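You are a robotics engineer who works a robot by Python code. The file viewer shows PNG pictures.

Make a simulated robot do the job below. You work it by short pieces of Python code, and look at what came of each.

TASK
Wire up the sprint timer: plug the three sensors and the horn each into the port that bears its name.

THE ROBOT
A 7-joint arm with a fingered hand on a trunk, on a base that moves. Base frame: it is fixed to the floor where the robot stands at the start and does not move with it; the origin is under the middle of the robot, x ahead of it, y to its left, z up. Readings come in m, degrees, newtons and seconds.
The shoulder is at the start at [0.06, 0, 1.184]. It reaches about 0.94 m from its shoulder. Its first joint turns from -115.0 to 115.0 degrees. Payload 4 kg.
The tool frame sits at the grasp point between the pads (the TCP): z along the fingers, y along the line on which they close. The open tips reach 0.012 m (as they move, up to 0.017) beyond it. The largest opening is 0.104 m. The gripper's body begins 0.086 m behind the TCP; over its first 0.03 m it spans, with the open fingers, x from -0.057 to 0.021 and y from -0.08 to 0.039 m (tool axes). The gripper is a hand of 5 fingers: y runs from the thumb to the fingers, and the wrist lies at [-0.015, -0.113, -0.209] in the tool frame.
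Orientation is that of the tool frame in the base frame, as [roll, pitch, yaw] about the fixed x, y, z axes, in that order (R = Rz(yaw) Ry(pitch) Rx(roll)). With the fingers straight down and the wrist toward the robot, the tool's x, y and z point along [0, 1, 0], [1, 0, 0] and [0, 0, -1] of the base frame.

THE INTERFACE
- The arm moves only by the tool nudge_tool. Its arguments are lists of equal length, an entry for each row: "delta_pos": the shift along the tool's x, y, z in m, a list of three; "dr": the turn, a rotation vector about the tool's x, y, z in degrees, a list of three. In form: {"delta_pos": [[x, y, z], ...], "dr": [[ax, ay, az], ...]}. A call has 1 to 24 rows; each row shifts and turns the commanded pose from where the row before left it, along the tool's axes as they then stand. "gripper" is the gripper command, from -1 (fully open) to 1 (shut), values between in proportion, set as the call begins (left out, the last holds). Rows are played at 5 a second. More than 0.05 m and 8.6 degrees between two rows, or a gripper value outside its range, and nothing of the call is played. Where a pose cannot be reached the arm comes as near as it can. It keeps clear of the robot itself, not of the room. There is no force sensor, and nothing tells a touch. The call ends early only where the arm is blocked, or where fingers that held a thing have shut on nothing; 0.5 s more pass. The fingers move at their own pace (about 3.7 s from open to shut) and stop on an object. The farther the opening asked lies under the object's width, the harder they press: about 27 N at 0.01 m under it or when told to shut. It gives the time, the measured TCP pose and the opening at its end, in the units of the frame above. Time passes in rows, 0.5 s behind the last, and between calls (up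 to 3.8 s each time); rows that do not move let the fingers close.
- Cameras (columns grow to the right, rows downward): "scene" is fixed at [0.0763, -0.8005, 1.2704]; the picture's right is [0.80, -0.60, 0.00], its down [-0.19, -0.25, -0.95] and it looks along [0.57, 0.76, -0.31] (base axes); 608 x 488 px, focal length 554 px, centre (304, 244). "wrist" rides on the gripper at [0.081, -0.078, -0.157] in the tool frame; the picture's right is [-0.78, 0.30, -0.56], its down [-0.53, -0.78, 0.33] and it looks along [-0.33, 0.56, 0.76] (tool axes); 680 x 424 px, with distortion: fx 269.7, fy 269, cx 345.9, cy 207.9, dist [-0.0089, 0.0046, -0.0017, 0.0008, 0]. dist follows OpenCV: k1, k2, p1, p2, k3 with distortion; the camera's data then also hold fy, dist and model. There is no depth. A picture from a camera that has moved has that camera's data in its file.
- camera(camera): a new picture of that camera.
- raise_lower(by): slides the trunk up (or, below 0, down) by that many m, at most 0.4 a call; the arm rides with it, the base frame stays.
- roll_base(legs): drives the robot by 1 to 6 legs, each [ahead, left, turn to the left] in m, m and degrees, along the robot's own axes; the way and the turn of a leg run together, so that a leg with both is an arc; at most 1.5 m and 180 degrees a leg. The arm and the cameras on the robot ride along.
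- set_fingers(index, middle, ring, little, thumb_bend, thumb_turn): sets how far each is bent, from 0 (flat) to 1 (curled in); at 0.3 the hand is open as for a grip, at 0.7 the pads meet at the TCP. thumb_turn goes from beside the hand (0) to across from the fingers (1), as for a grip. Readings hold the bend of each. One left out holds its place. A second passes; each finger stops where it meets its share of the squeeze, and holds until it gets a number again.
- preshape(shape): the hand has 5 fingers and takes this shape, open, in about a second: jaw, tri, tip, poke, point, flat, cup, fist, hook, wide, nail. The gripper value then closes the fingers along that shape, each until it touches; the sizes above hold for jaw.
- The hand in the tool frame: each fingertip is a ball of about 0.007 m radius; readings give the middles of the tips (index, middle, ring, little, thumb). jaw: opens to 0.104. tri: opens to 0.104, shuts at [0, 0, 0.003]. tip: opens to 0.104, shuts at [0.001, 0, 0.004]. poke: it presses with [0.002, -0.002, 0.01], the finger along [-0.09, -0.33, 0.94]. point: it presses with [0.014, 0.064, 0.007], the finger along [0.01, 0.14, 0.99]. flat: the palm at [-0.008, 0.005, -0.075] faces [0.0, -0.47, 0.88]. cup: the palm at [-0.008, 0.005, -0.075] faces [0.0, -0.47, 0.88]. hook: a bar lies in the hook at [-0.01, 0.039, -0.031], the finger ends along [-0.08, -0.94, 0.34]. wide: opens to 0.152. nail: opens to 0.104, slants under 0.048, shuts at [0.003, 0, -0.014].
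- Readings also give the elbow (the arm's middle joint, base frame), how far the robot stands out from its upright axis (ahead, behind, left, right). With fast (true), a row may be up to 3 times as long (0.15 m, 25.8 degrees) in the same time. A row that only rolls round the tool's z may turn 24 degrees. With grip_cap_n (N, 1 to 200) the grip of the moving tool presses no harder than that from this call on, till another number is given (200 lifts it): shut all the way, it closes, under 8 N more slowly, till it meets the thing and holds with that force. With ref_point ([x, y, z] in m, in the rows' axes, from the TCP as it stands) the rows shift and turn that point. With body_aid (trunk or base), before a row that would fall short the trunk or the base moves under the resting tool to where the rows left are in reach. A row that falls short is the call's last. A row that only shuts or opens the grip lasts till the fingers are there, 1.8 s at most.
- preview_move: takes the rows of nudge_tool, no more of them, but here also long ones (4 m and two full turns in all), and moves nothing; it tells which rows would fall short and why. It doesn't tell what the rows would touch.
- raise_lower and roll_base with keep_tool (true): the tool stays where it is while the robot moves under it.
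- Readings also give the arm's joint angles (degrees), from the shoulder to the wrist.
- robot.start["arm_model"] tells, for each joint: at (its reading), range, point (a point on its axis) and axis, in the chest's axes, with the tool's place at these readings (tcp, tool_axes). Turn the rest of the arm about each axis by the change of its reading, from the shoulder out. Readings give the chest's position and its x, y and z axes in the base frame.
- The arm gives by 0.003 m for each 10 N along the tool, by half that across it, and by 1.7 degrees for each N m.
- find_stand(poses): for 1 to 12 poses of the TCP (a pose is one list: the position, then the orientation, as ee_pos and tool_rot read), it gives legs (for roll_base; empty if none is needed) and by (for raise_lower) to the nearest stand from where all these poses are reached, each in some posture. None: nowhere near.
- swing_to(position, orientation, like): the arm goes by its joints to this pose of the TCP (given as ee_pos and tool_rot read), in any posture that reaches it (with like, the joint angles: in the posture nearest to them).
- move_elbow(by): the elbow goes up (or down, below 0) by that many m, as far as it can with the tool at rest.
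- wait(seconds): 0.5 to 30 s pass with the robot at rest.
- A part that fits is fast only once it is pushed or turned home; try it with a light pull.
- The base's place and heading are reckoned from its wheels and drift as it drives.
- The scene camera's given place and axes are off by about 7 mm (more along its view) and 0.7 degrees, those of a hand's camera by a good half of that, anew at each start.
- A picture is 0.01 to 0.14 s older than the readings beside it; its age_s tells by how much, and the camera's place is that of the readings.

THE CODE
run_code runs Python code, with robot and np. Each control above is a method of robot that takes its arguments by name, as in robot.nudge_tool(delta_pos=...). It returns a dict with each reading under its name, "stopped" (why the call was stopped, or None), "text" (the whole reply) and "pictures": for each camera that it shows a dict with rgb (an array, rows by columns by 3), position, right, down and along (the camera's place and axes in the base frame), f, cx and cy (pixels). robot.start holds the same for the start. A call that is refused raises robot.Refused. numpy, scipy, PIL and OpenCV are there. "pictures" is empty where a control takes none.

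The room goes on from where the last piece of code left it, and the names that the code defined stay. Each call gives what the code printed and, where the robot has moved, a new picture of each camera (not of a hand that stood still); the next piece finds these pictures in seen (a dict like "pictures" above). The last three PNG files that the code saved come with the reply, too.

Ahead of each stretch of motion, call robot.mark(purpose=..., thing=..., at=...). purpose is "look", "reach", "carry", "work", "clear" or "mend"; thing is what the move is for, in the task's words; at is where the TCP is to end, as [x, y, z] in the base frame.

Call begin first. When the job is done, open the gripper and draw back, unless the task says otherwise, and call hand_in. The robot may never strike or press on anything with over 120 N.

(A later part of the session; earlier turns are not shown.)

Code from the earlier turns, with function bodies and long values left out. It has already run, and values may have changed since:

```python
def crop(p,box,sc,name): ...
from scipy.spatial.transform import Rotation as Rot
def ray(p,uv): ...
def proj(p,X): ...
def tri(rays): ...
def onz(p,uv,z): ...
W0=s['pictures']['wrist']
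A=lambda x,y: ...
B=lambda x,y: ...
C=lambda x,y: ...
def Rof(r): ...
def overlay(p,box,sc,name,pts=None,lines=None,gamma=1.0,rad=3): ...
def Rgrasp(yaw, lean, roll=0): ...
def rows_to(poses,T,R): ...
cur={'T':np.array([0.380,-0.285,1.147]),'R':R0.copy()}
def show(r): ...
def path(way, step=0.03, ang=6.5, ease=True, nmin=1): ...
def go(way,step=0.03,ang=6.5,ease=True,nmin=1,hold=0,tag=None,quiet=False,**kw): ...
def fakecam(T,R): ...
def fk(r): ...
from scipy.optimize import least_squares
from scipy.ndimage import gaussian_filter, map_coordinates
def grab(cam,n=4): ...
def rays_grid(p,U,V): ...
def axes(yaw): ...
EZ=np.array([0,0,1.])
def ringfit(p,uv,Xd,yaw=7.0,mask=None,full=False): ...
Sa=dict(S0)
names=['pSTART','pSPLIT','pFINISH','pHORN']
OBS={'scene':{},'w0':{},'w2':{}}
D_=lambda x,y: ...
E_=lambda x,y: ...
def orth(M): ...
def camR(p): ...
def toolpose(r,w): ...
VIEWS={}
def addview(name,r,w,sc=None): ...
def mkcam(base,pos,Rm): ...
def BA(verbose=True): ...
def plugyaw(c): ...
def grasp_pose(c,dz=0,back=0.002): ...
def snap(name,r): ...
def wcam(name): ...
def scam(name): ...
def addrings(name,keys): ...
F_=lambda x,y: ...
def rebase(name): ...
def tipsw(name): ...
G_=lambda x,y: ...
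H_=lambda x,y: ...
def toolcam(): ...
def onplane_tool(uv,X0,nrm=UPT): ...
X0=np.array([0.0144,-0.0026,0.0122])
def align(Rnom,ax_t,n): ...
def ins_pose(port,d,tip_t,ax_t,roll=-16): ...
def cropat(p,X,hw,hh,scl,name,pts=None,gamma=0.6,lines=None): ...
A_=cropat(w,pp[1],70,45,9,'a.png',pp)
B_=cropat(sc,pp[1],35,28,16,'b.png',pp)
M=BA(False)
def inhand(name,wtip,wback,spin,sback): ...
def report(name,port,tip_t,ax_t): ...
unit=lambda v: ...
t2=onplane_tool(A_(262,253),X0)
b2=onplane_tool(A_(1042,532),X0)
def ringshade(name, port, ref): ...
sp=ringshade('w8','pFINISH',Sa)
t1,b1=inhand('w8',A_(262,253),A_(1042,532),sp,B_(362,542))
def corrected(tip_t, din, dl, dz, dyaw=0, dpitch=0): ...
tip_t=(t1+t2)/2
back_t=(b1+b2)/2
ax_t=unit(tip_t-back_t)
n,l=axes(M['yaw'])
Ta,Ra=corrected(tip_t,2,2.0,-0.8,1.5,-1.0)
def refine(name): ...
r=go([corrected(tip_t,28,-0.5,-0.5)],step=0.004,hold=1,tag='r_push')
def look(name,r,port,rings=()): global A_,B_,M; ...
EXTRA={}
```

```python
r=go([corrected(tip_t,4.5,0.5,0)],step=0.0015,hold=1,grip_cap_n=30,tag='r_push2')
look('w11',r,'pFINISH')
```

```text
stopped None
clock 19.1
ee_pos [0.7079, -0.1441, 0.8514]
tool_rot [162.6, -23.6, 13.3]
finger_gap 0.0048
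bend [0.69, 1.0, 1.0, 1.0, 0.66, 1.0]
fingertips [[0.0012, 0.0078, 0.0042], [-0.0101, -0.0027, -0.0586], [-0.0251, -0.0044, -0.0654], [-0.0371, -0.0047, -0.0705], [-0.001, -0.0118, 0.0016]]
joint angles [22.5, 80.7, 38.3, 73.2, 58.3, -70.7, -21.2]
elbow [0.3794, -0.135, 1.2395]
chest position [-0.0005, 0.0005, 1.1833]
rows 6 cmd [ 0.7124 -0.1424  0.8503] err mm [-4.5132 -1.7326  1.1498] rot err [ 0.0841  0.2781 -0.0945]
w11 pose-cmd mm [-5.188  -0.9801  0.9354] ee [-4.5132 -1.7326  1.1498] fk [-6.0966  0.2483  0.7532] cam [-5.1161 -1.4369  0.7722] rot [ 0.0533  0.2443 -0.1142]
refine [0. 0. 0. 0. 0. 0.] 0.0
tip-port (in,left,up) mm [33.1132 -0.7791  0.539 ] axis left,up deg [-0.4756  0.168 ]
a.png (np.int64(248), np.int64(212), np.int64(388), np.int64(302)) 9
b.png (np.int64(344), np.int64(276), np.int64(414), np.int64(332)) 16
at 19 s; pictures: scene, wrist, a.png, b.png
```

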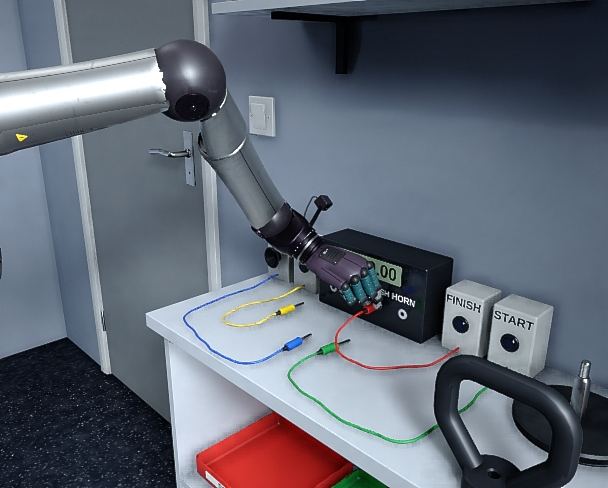

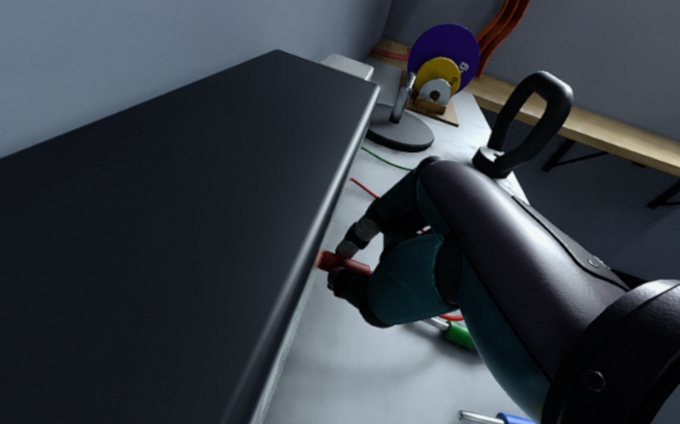

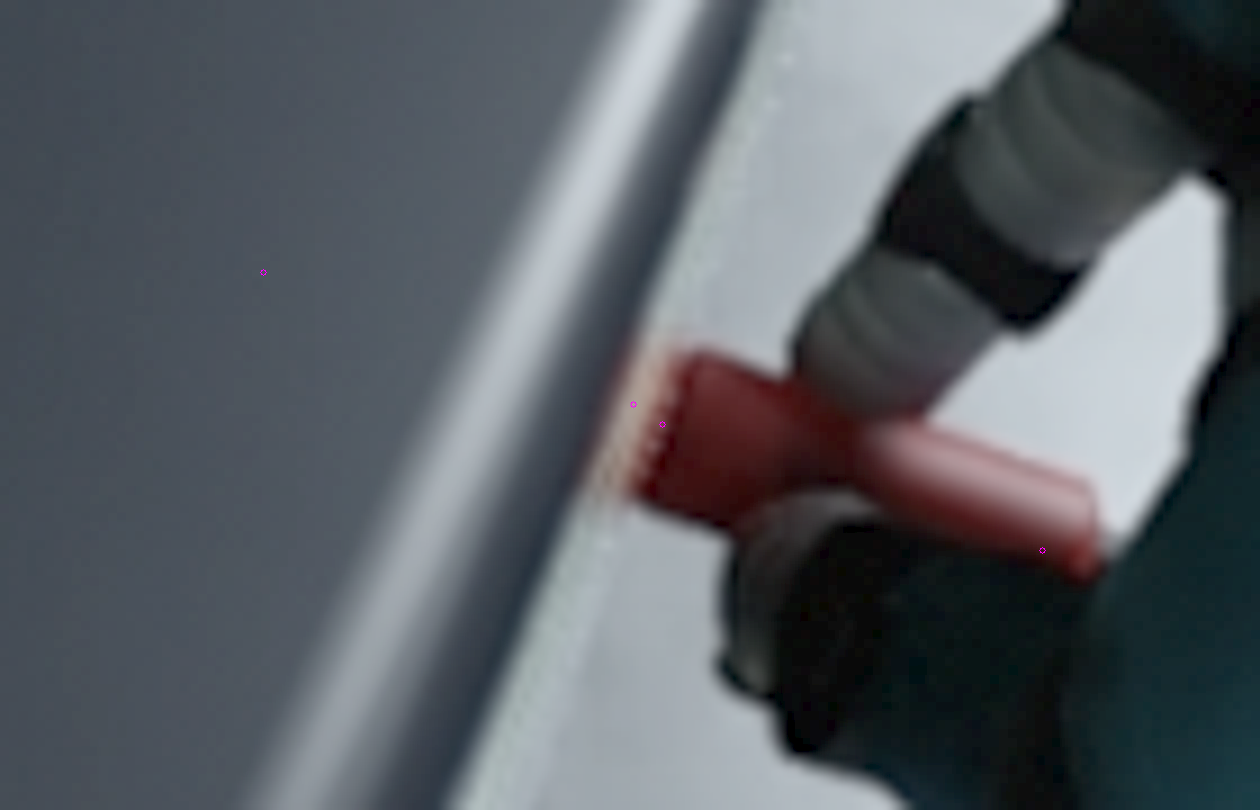

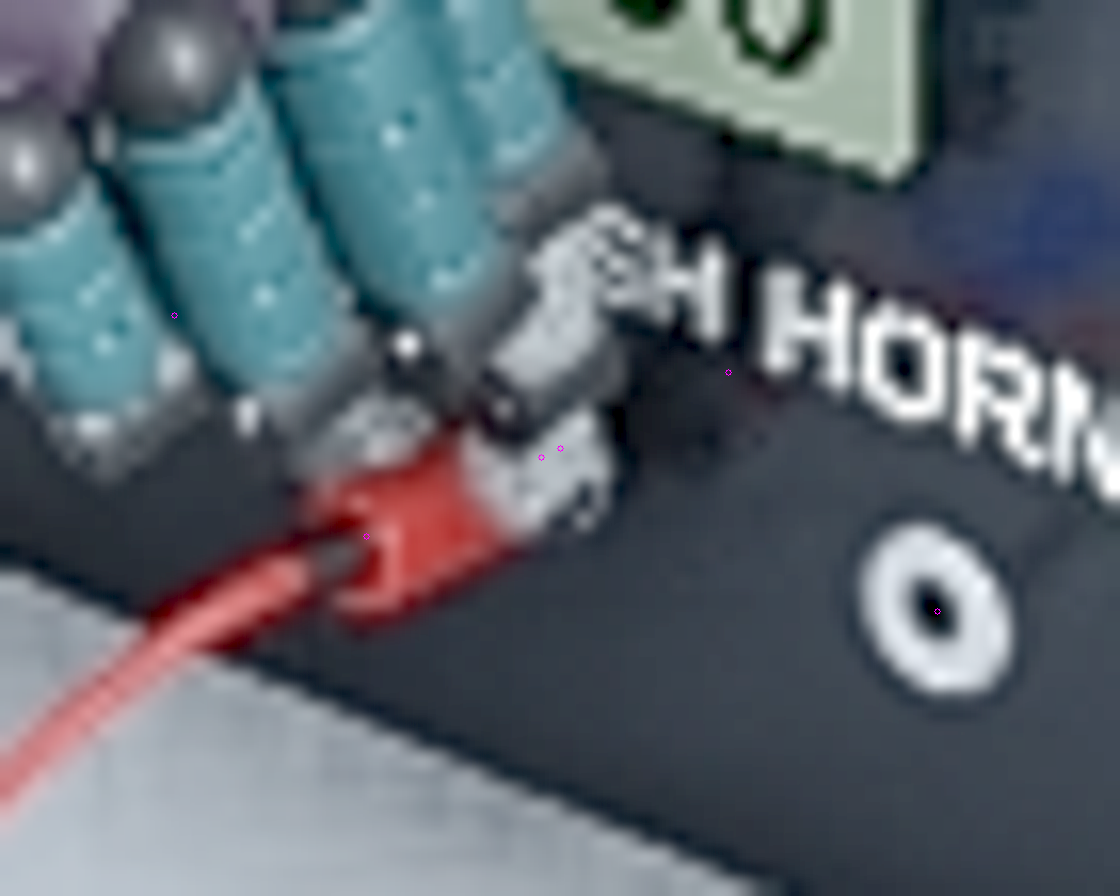

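```python
r=go([corrected(tip_t,-7.5,0.2,0)],step=0.003,hold=0,tag='r_pull')
look('w12',r,'pFINISH')
```

```text
stopped None
clock 20.2
ee_pos [0.7065, -0.1428, 0.85]
tool_rot [162.5, -23.9, 13.7]
finger_gap 0.0047
bend [0.69, 1.0, 1.0, 1.0, 0.66, 1.0]
fingertips [[0.0012, 0.0078, 0.0042], [-0.0101, -0.0027, -0.0586], [-0.0251, -0.0044, -0.0654], [-0.0371, -0.0047, -0.0705], [0.0009, -0.0129, 0.0028]]
joint angles [23.0, 80.2, 38.1, 74.7, 57.6, -70.7, -20.1]
elbow [0.3749, -0.1342, 1.2429]
chest position [0.0018, -0.0005, 1.1835]
rows 4 cmd [ 0.705  -0.1432  0.8503] err mm [ 1.5453  0.3802 -0.2502] rot err [ 0.0645 -0.0347  0.2655]
w12 pose-cmd mm [0.3178 0.1419 0.379 ] ee [ 1.5453  0.3802 -0.2502] fk [-1.0709 -0.4993  0.5664] cam [-0.0137  0.728   1.4669] rot [ 0.0215 -0.0329  0.2236]
refine [0. 0. 0. 0. 0. 0.] 0.0
tip-port (in,left,up) mm [31.2474  0.0723  0.2139] axis left,up deg [-0.1375  0.4389]
a.png (np.int64(248), np.int64(212), np.int64(388), np.int64(302)) 9
b.png (np.int64(343), np.int64(276), np.int64(413), np.int64(332)) 16
at 20 s; pictures: scene, wrist, a.png, b.png
```

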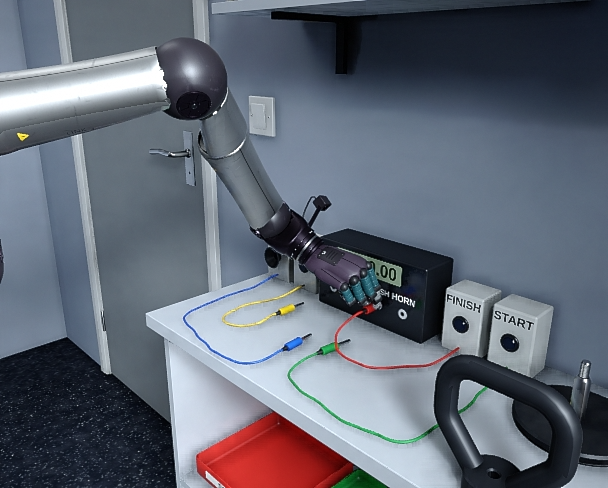

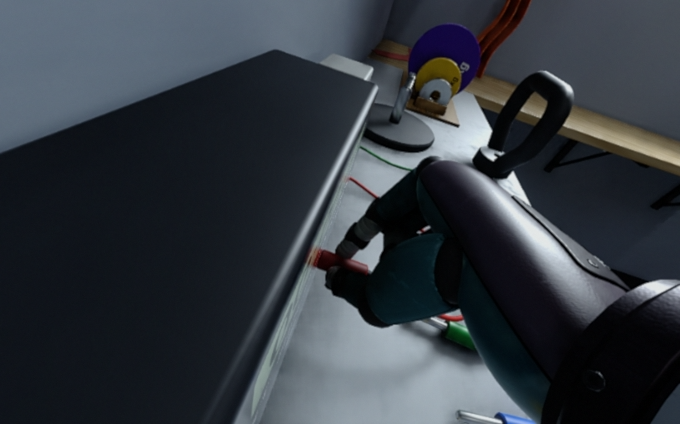

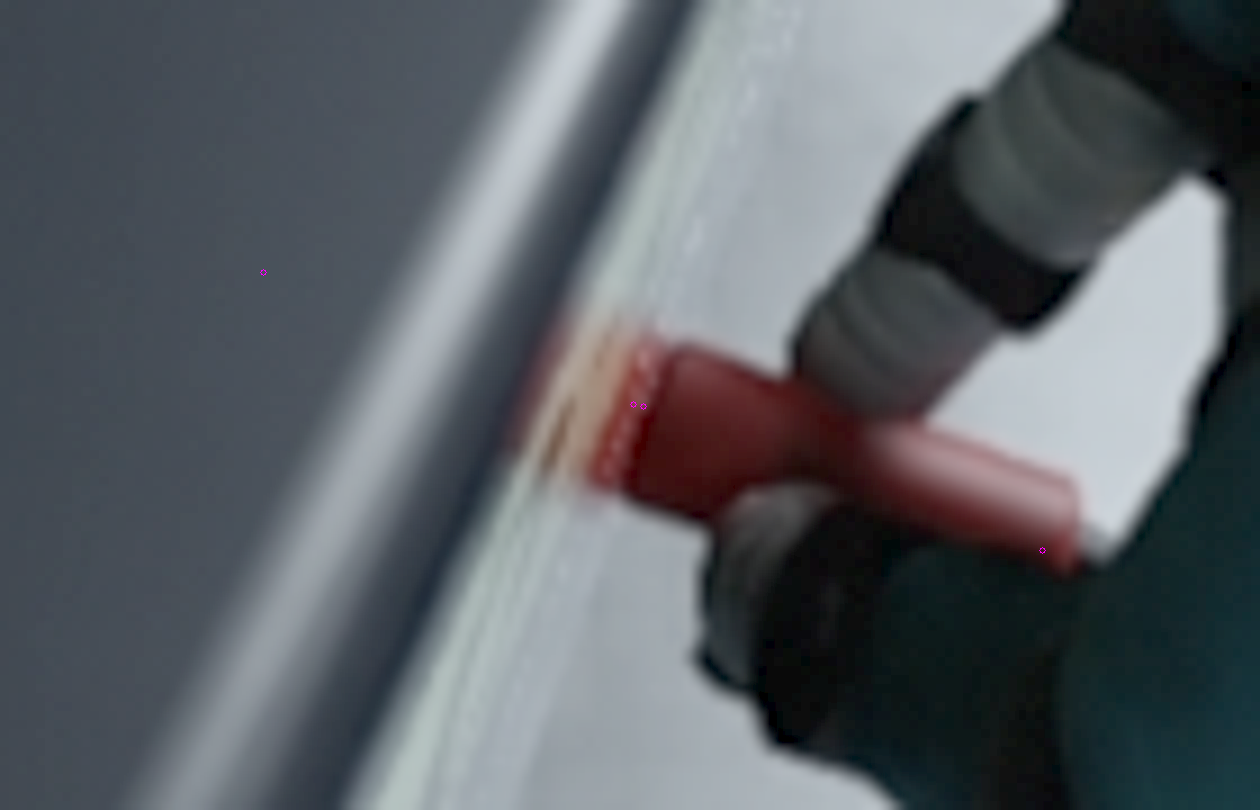

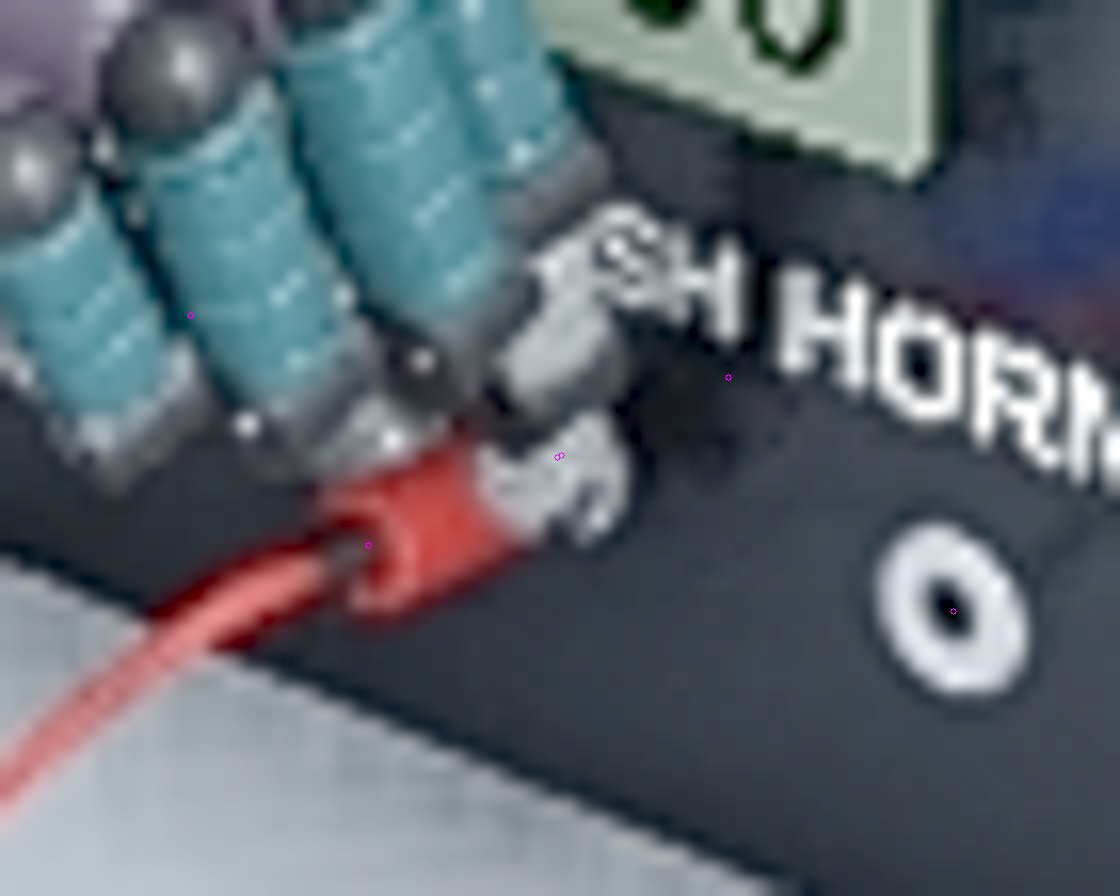

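```python
r=go([corrected(tip_t,-1.8,0,0)],step=0.003,hold=0,tag='r_pull2')
look('w13',r,'pFINISH')
overlay(scam('w13'),(260,270,420,400),7,'c.png',gamma=0.9)
```

```text
stopped None
clock 20.6
ee_pos [0.7057, -0.1428, 0.8513]
tool_rot [162.5, -24.0, 13.8]
finger_gap 0.0047
bend [0.69, 1.0, 1.0, 1.0, 0.66, 1.0]
fingertips [[0.0012, 0.0078, 0.0042], [-0.0101, -0.0027, -0.0586], [-0.0251, -0.0044, -0.0654], [-0.0371, -0.0047, -0.0705], [0.0019, -0.0138, 0.0031]]
joint angles [23.1, 80.0, 38.0, 75.1, 57.5, -70.7, -19.8]
elbow [0.3765, -0.1333, 1.2427]
chest position [0.0032, 0.0004, 1.1834]
rows 1 cmd [ 0.7032 -0.1434  0.8503] err mm [2.5289 0.6229 1.0498] rot err [ 0.0881 -0.1318  0.3655]
w13 pose-cmd mm [1.7876 0.2766 0.9579] ee [2.5289 0.6229 1.0498] fk [0.8417 0.1537 0.7874] cam [ 1.7749 -0.2873  1.0497] rot [ 0.0342 -0.1238  0.3027]
refine [0. 0. 0. 0. 0. 0.] 0.0
tip-port (in,left,up) mm [30.9305  0.0752  0.8711] axis left,up deg [-0.0584  0.5307]
a.png (np.int64(248), np.int64(212), np.int64(388), np.int64(302)) 9
b.png (np.int64(343), np.int64(276), np.int64(413), np.int64(332)) 16
at 21 s; pictures: scene, wrist, a.png, b.png, c.png
```

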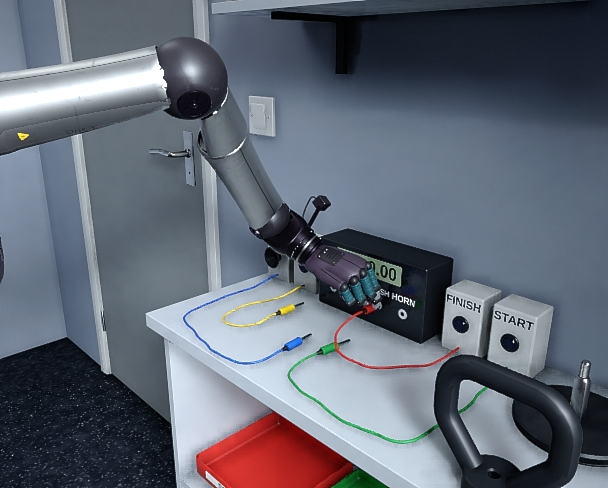

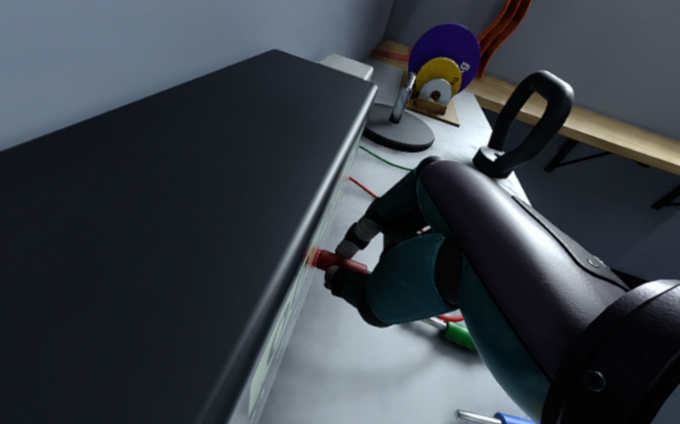

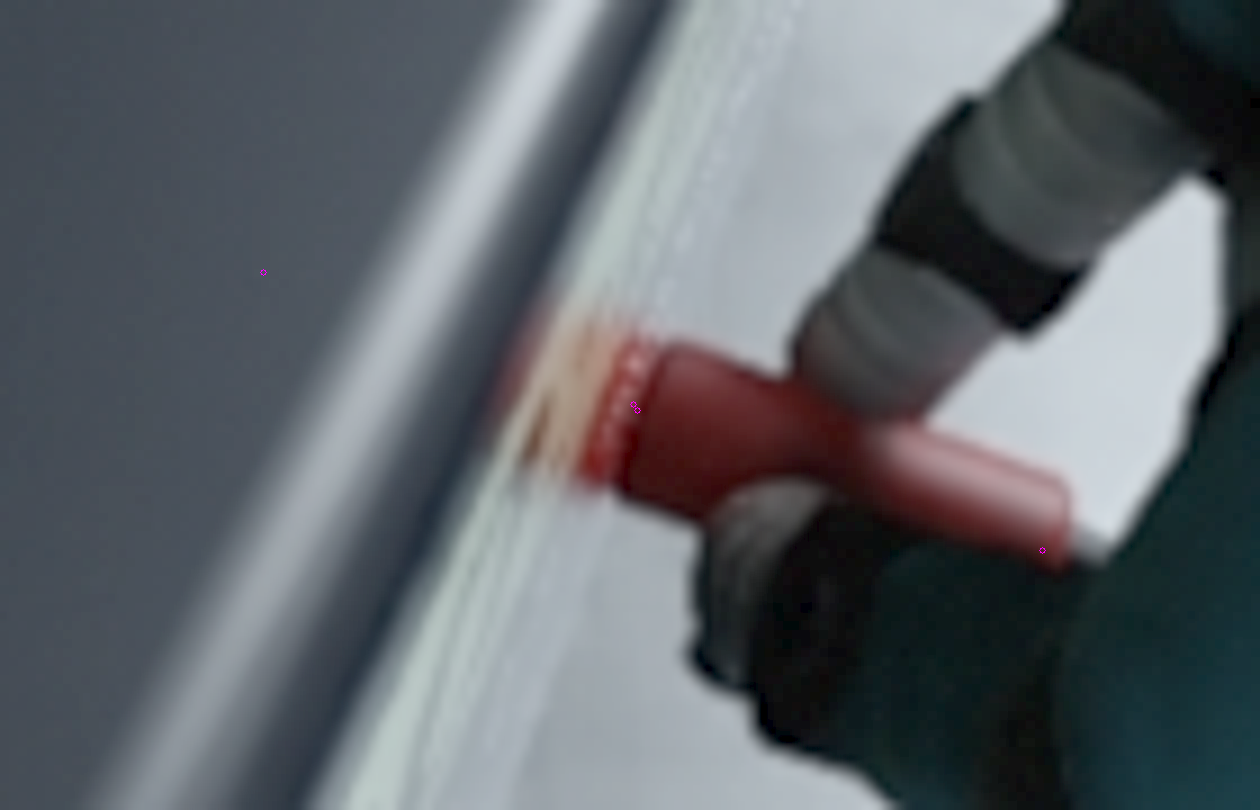

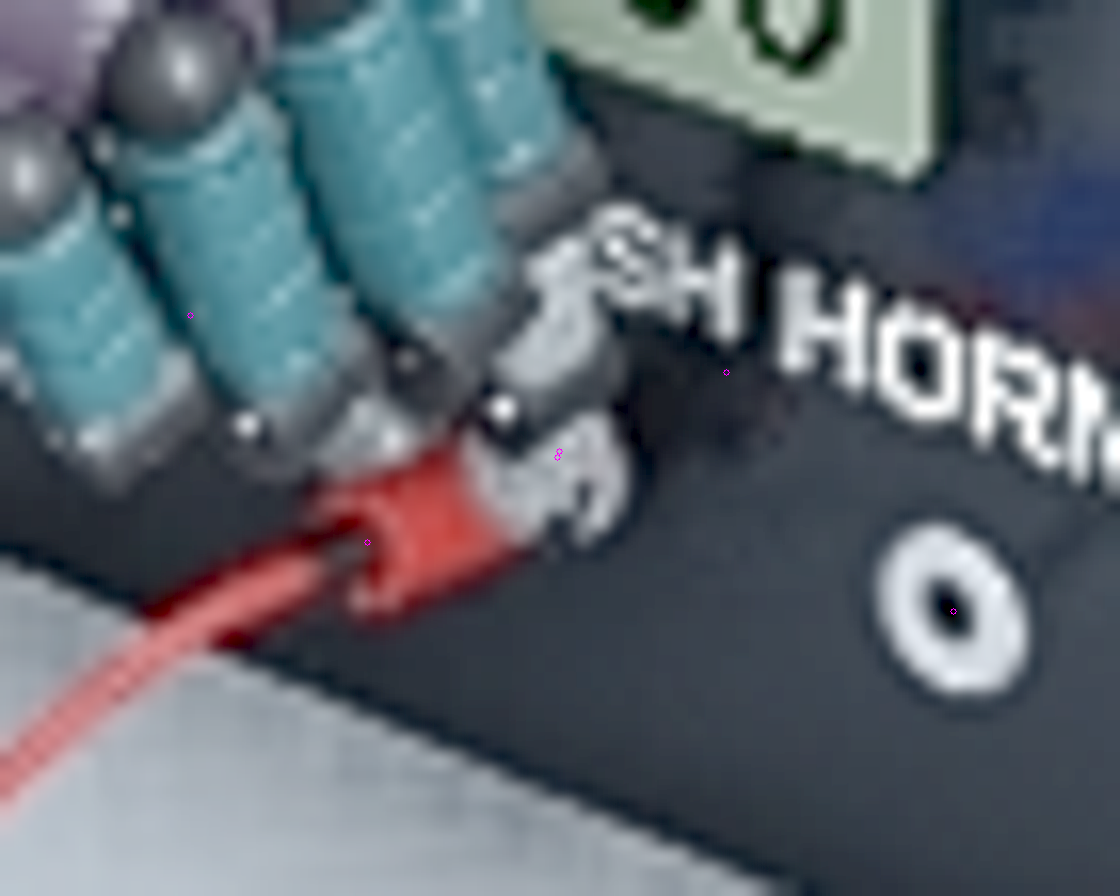

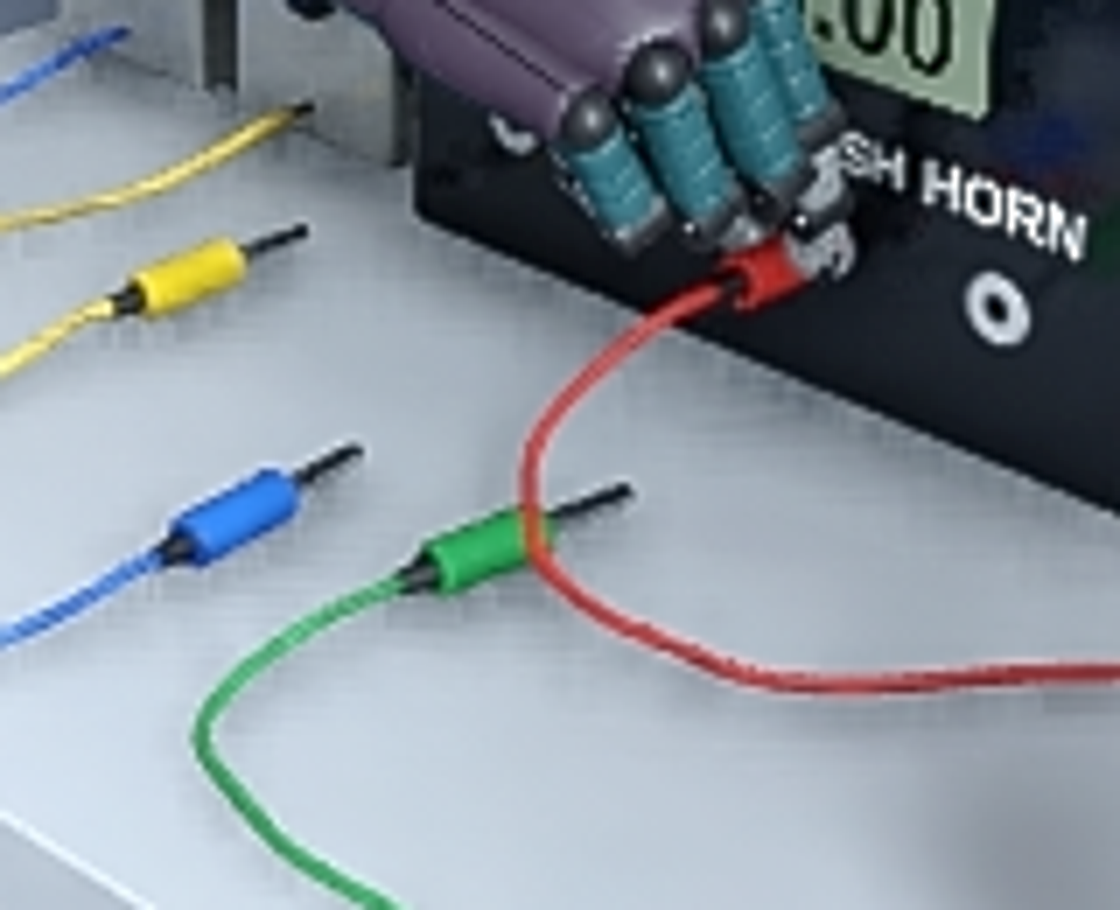

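```python
robot.mark(purpose='clear',thing='FINISH sensor plug (red)',at=(cur['T']+0.03*EZ-0.02*n).tolist())
r=go([corrected(tip_t,2.0,0,0)],hold=1,gripper=0.4,tag='r_open')
Tg,Rg=grasp_pose('g',0.055)
robot.mark(purpose='reach',thing='START sensor plug (green)',at=grasp_pose('g')[0].tolist())
assert r['finger_gap']>0.02
zt=cur['R'][:,2]
r=go([(cur['T']-0.03*zt,cur['R']),(Tg,Rg)],step=0.02,ang=4,hold=1,tag='g_over')
w,sc=snap('w14',r)
addrings('w14',['pSPLIT','pHORN']);refine('w14');w=wcam('w14')
allp=np.array(list(M['P'].values()))
overlay(w,(100,130,440,370),4,'a.png',proj(w,allp),gamma=0.8)
overlay(sc,(260,270,420,400),7,'b.png',proj(sc,allp),gamma=0.9)
```

```text
stopped None
clock 21.5
ee_pos [0.7033, -0.143, 0.8513]
tool_rot [162.6, -23.9, 13.6]
finger_gap 0.0323
bend [0.58, 0.98, 1.0, 1.0, 0.56, 1.0]
fingertips [[0.0006, 0.0218, 0.0031], [-0.0094, -0.0028, -0.0554], [-0.0251, -0.0061, -0.0626], [-0.0368, -0.0072, -0.0683], [0.0008, -0.0247, 0.0031]]
joint angles [23.0, 80.1, 38.1, 74.9, 57.7, -70.8, -20.0]
elbow [0.3751, -0.1335, 1.2437]
chest position [0.0033, -0.0001, 1.1842]
rows 2 cmd [ 0.7052 -0.1432  0.8503] err mm [-1.8528  0.1533  1.0498] rot err [ 0.1534 -0.0134  0.2059]
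stopped None
clock 23.7
ee_pos [0.5905, -0.1631, 0.8659]
tool_rot [179.9, -24.9, 2.5]
finger_gap 0.0332
bend [0.57, 0.93, 0.95, 0.96, 0.57, 1.0]
fingertips [[-0.0005, 0.0224, 0.0039], [-0.0096, -0.0044, -0.0474], [-0.0253, -0.0075, -0.0558], [-0.036, -0.0081, -0.0617], [0.0009, -0.0232, 0.0029]]
joint angles [41.4, 69.6, 44.1, 101.1, 59.4, -64.4, -10.5]
elbow [0.3074, -0.2141, 1.3047]
chest position [0.0014, 0.0007, 1.1839]
rows 9 cmd [ 0.5908 -0.1625  0.866 ] err mm [-0.284  -0.6425 -0.0544] rot err [-0.0947  0.0962  0.249 ]
w14 pose-cmd mm [-1.0177 -0.0229  0.5166] ee [-0.284  -0.6425 -0.0544] fk [-2.3967  1.4012  1.3957] cam [-0.2552 -1.1208  0.2626] rot [-0.1118  0.0792  0.2325]
w14 pSPLIT [106.2477 302.3816] [0.7453 1.6987 9.2185 3.8654 0.6163 0.1507 0.598 ]
w14 pHORN [197.7667 171.9478] [1.865  1.7563 9.2993 3.8041 0.6516 0.1798 0.572 ]
refine [-0.9698 -0.7143  0.0284 -0.0111  0.0033 -0.0237] 3.245920545959678
at 24 s; pictures: scene, wrist, a.png, b.png
```

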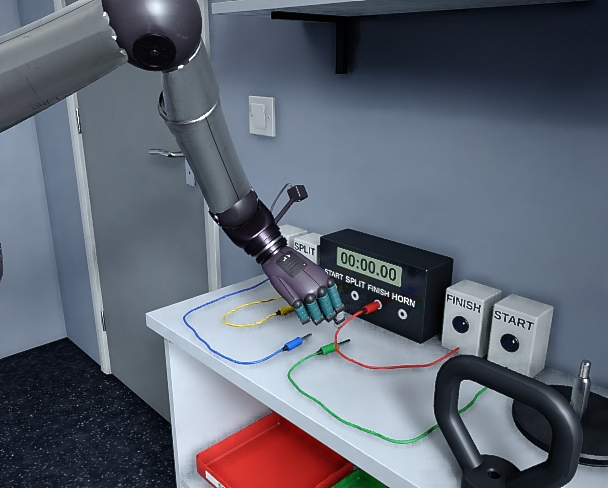

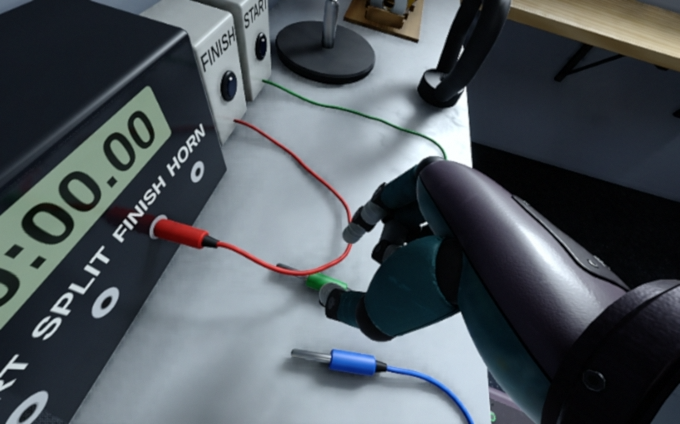

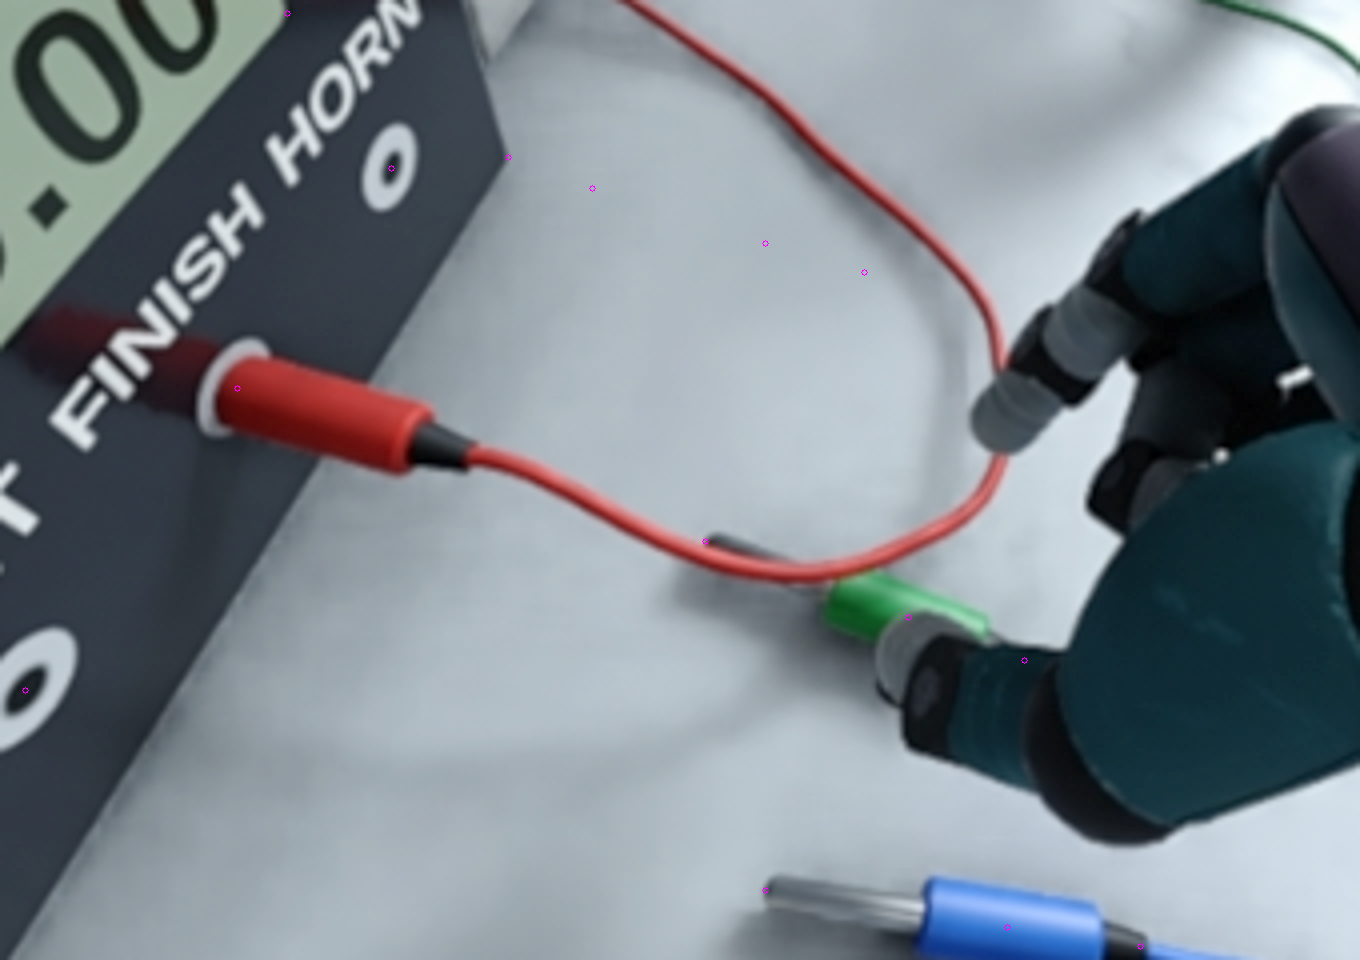

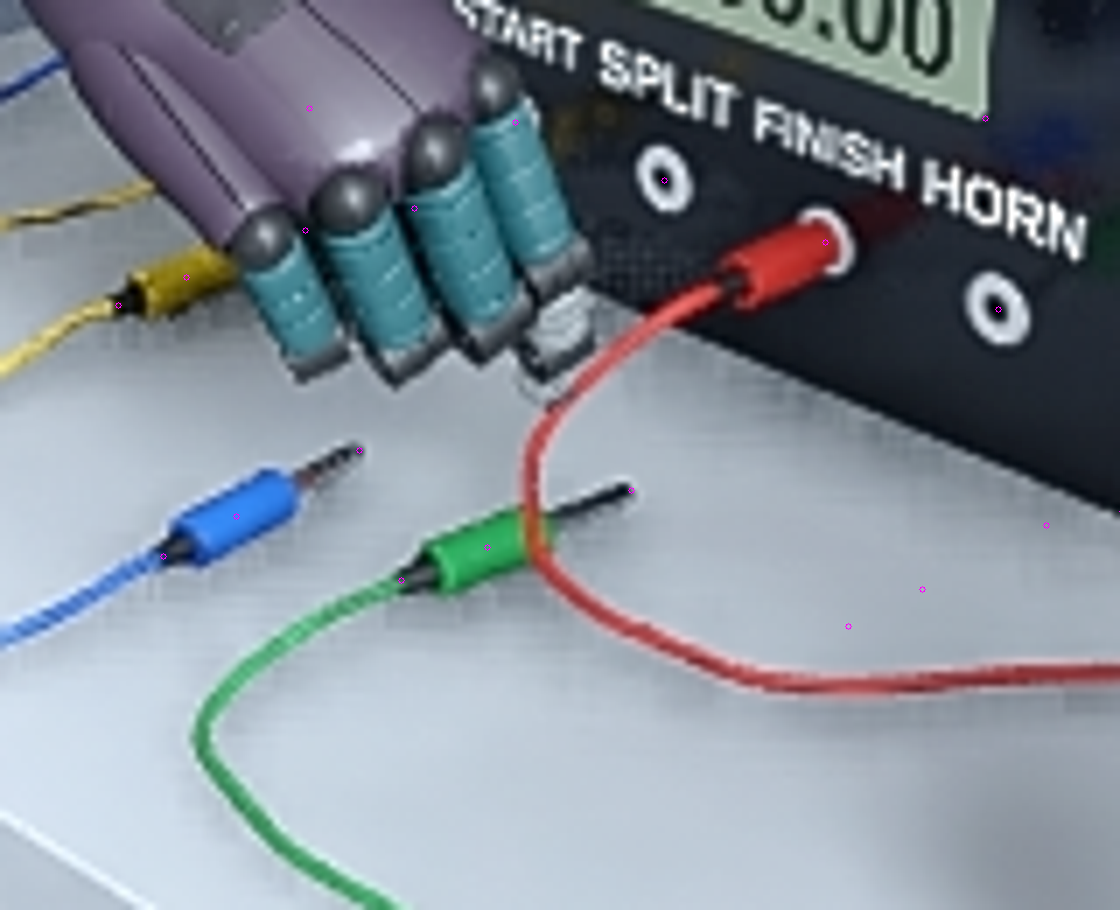

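```python
from scipy.interpolate import splprep,splev
def dense(P,n=400):
    P=np.array(P,float);t,u=splprep(P.T,s=0,k=min(3,len(P)-1));return np.array(splev(np.linspace(0,1,n),t)).T
def cable3d(w,wp,sc,sp,n=22):
    a=dense(wp,150);b=dense(sp,300);ra=[ray(w,x) for x in a];rb=[ray(sc,x) for x in b]
    da=np.array([x[1] for x in ra]);db=np.array([x[1] for x in rb]);base=rb[0][0]-ra[0][0]
    cr=np.cross(da[:,None],db[None]);E=np.abs(cr@base)/np.linalg.norm(cr,axis=2)
    Cc=E.copy();bp=np.zeros(E.shape,int)
    for i in range(1,len(a)):
        for j in range(len(b)):
            lo=max(0,j-8);k=lo+np.argmin(Cc[i-1,lo:j+1]);Cc[i,j]+=Cc[i-1,k];bp[i,j]=k
    j=np.argmin(Cc[-1]);out=[]
    for i in range(len(a)-1,-1,-1): out.append(np.r_[tri([ra[i],rb[j]])[0],E[i,j]]);j=bp[i,j]
    out=np.array(out[::-1]);return out[np.linspace(0,len(out)-1,n).astype(int)]
wp=[(100+x/4,130+y/4) for x,y in[(472,455),(540,475),(620,521),(710,560),(800,573),(880,557),(960,517),(1000,462),(1000,360),(975,290),(900,215),(800,125)]]
sp=[(260+x/7,270+y/7) for x,y in[(722,288),(660,320),(590,378),(542,436),(529,490),(540,555),(590,606),(680,648),(770,682),(880,684),(1000,675),(1118,672)]]
RC=cable3d(w,wp,sc,sp);print(RC);print(M['P']['gmid'],M['P']['gtip'],tipsw('w14'))
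for nm,uv in(('btip',(765,891)),('bfront',(925,918)),('bbackbody',(1098,942)),('bback',(1145,950)),('gtip',(704,540))):print(nm,onz(w,(100+uv[0]/4,130+uv[1]/4),M['zp']))
print(M['P']['bmid'])
```

```text
[[ 0.679  -0.1464  0.8454  0.0001]
 [ 0.6706 -0.1479  0.8456  0.0001]
 [ 0.6623 -0.148   0.844   0.    ]
 [ 0.6542 -0.1476  0.8411  0.0002]
 [ 0.6461 -0.1477  0.8378  0.0001]
 [ 0.6377 -0.1485  0.8346  0.0003]
 [ 0.6293 -0.1503  0.8321  0.    ]
 [ 0.6208 -0.1534  0.8298  0.0001]
 [ 0.6128 -0.1583  0.8274  0.0001]
 [ 0.6054 -0.1648  0.8257  0.0001]
 [ 0.5982 -0.1729  0.8226  0.    ]
 [ 0.5915 -0.1854  0.817   0.0001]
 [ 0.5883 -0.1972  0.816   0.0001]
 [ 0.5892 -0.2103  0.8141  0.0003]
 [ 0.594  -0.2233  0.8123  0.0003]
 [ 0.6008 -0.2366  0.8097  0.0001]
 [ 0.6095 -0.2487  0.8073  0.0002]
 [ 0.6206 -0.2568  0.8066  0.    ]
 [ 0.6334 -0.2626  0.8059  0.0001]
 [ 0.647  -0.2677  0.8048  0.    ]
 [ 0.6607 -0.2734  0.8037  0.0001]
 [ 0.6752 -0.282   0.8034  0.0002]]
[ 0.5943 -0.1623  0.8078] [ 0.6412 -0.1605  0.8074] [[ 0.5909 -0.1855  0.8628]
 [ 0.5899 -0.1399  0.8642]]
btip [ 0.5995 -0.1039  0.8078]
bfront [ 0.5697 -0.1103  0.8078]
bbackbody [ 0.5369 -0.1182  0.8078]
bback [ 0.5277 -0.1202  0.8078]
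gtip [ 0.6414 -0.1605  0.8078]
[ 0.5544 -0.1144  0.8078]
at 24 s; pictures: none, as the robot has not moved
```

```python
Tg,Rg=grasp_pose('g',0.0018,back=0.004);ng,lg=axes(plugyaw('g'));print(Tg)
r=go([(Tg-0.017*ng+0.024*EZ,Rg),(Tg-0.015*ng+0.005*EZ,Rg),(Tg,Rg)],step=0.009,gripper=0.48,grip_cap_n=22,tag='g_down')
w,sc=snap('w15',r)
addrings('w15',['pSPLIT','pHORN']);refine('w15');w=wcam('w15')
allp=np.array(list(M['P'].values()));tp=tipsw('w15');print(tp)
overlay(w,(250,200,410,320),8,'a.png',proj(w,np.vstack([allp,tp])),gamma=0.6)
overlay(sc,(260,270,420,400),7,'b.png',gamma=0.9)
```

```text
[ 0.5888 -0.1625  0.8128]
stopped None
clock 25.9
ee_pos [0.5886, -0.1607, 0.8125]
tool_rot [179.9, -24.8, 2.5]
finger_gap 0.025
bend [0.59, 0.93, 0.95, 0.96, 0.61, 1.0]
fingertips [[0.0001, 0.0217, 0.0043], [-0.0073, -0.0039, -0.0477], [-0.0252, -0.0068, -0.0543], [-0.0372, -0.0079, -0.0616], [0.0002, -0.0213, 0.0033]]
joint angles [38.8, 76.3, 40.1, 97.3, 54.5, -63.7, -6.3]
elbow [0.3252, -0.214, 1.2651]
chest position [0.0015, 0.0007, 1.1839]
rows 9 cmd [ 0.5888 -0.1625  0.8128] err mm [-0.1855  1.8346 -0.2544] rot err [-0.0988  0.1961  0.2491]
w15 pose-cmd mm [-0.6755  1.997   0.5081] ee [-0.1855  1.8346 -0.2544] fk [-1.6437  2.8653  1.4495] cam [-0.0839  0.843   0.5764] rot [-0.1158  0.1879  0.2377]
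w15 pSPLIT [ 41.5006 269.5999] [0.7443 0.4734 9.1824 3.8795 0.5443 0.1227 0.5852]
w15 pHORN [176.7388 118.9524] [1.2022 0.6097 9.2607 3.809  0.6326 0.1369 0.5708]
refine [-0.3426 -0.6513 -0.0373  0.0124 -0.0005 -0.0333] 1.3071879637553094
[[ 0.5906 -0.1828  0.8094]
 [ 0.5884 -0.1398  0.8103]]
at 26 s; pictures: scene, wrist, a.png, b.png
```

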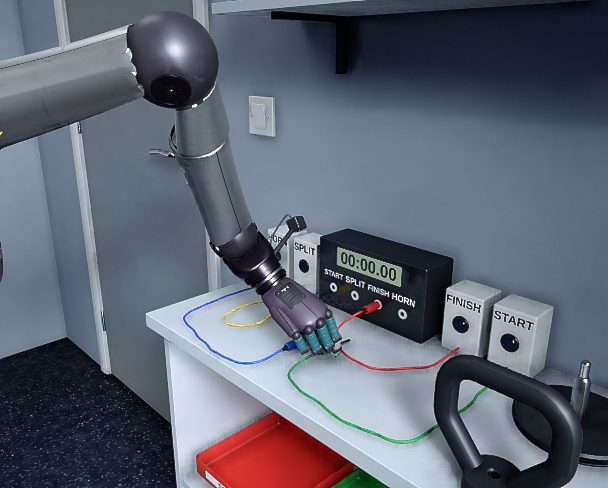

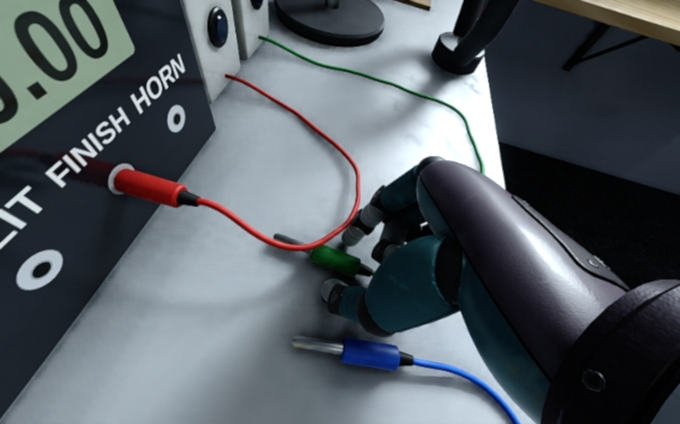

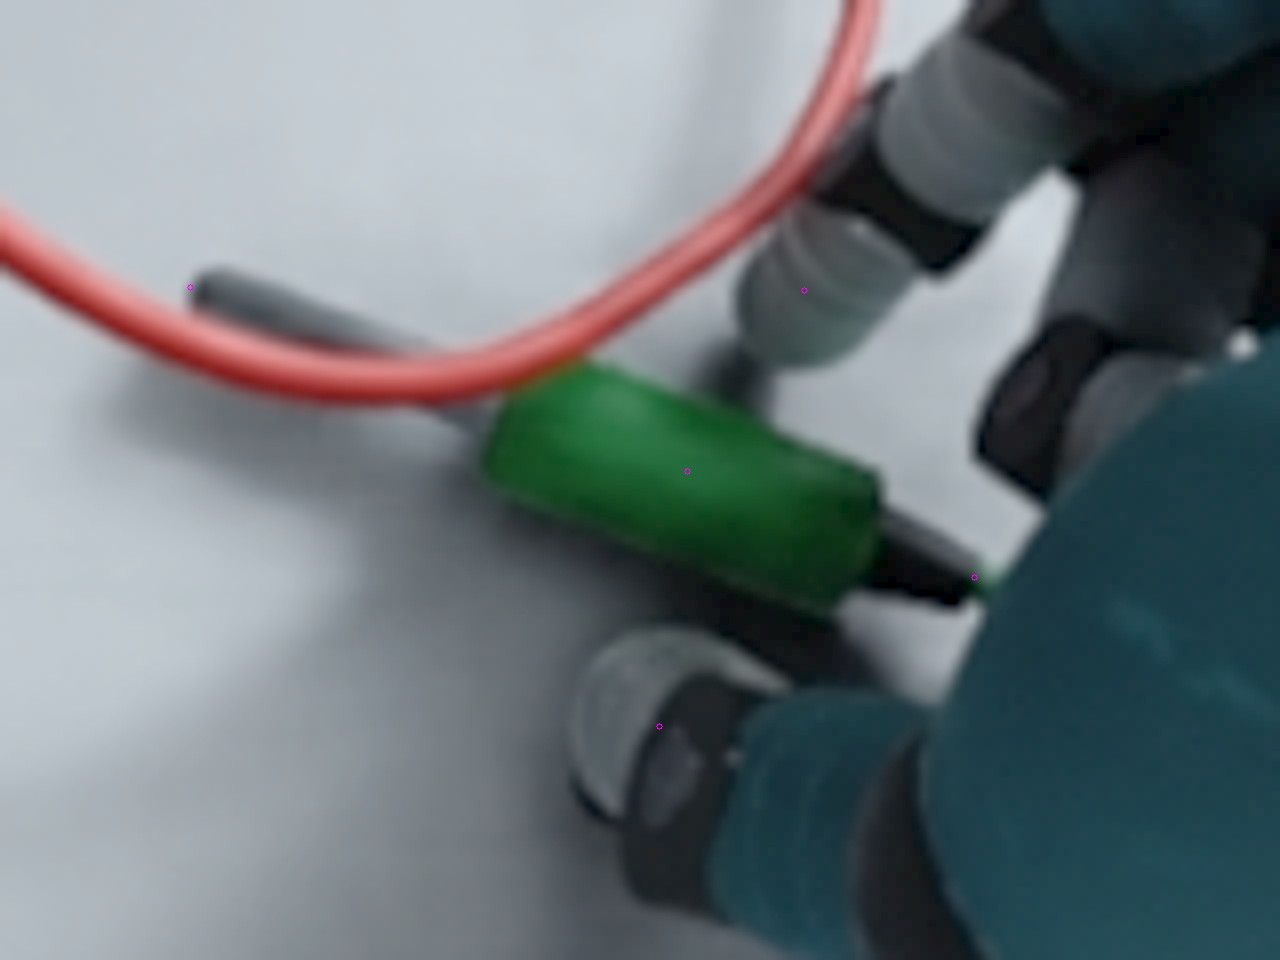

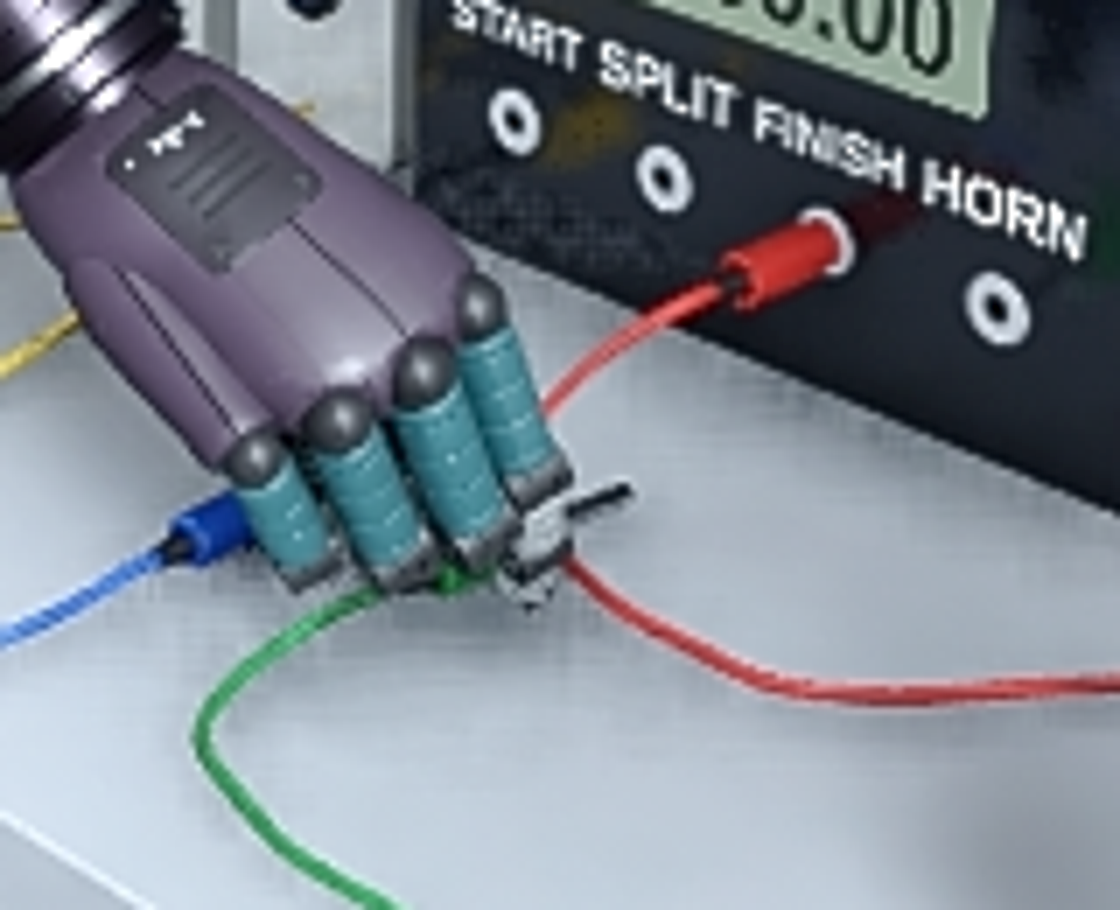

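```python
r=go([(cur['T']+[0.0005,-0.001,-0.0018],cur['R'])],gripper=1,grip_cap_n=30,hold=3,tag='g_close')
w,sc=snap('w16',r)
addrings('w16',['pSPLIT','pHORN']);refine('w16');w=wcam('w16')
tp=tipsw('w16');print(tp)
overlay(w,(250,200,410,320),8,'a.png',proj(w,np.vstack([allp,tp])),gamma=0.6)
```

```text
stopped None
clock 27.2
ee_pos [0.589, -0.1632, 0.8126]
tool_rot [179.9, -24.9, 2.5]
finger_gap 0.0047
bend [0.67, 0.95, 0.97, 0.98, 0.67, 1.0]
fingertips [[0.0009, 0.0093, 0.0044], [-0.0082, -0.004, -0.0505], [-0.0244, -0.0074, -0.0586], [-0.0354, -0.0082, -0.0638], [0.0004, -0.0121, 0.0031]]
joint angles [38.9, 76.3, 40.1, 97.1, 54.4, -63.5, -6.4]
elbow [0.3257, -0.2136, 1.268]
chest position [0.0011, 0.0008, 1.184]
rows 4 cmd [ 0.5893 -0.1635  0.811 ] err mm [-0.2855  0.3346  1.6456] rot err [-0.0947  0.0962  0.249 ]
w16 pose-cmd mm [-0.7323  1.1948  2.6085] ee [-0.2855  0.3346  1.6456] fk [-1.0512  2.6226  3.9233] cam [-1.1795  0.632   2.4739] rot [-0.1199  0.0822  0.2225]
w16 pSPLIT [ 39.8931 274.0847] [0.6905 0.146  9.1906 3.8783 0.5432 0.1221 0.5823]
w16 pHORN [175.9739 121.6127] [1.0247 0.2822 9.2947 3.8094 0.6149 0.1355 0.5689]
refine [-0.21   -0.602   0.1186  0.013  -0.0046 -0.0335] 1.0711263065654293
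[[ 0.5914 -0.1721  0.8101]
 [ 0.5895 -0.1508  0.811 ]]
at 27 s; pictures: scene, wrist, a.png
```

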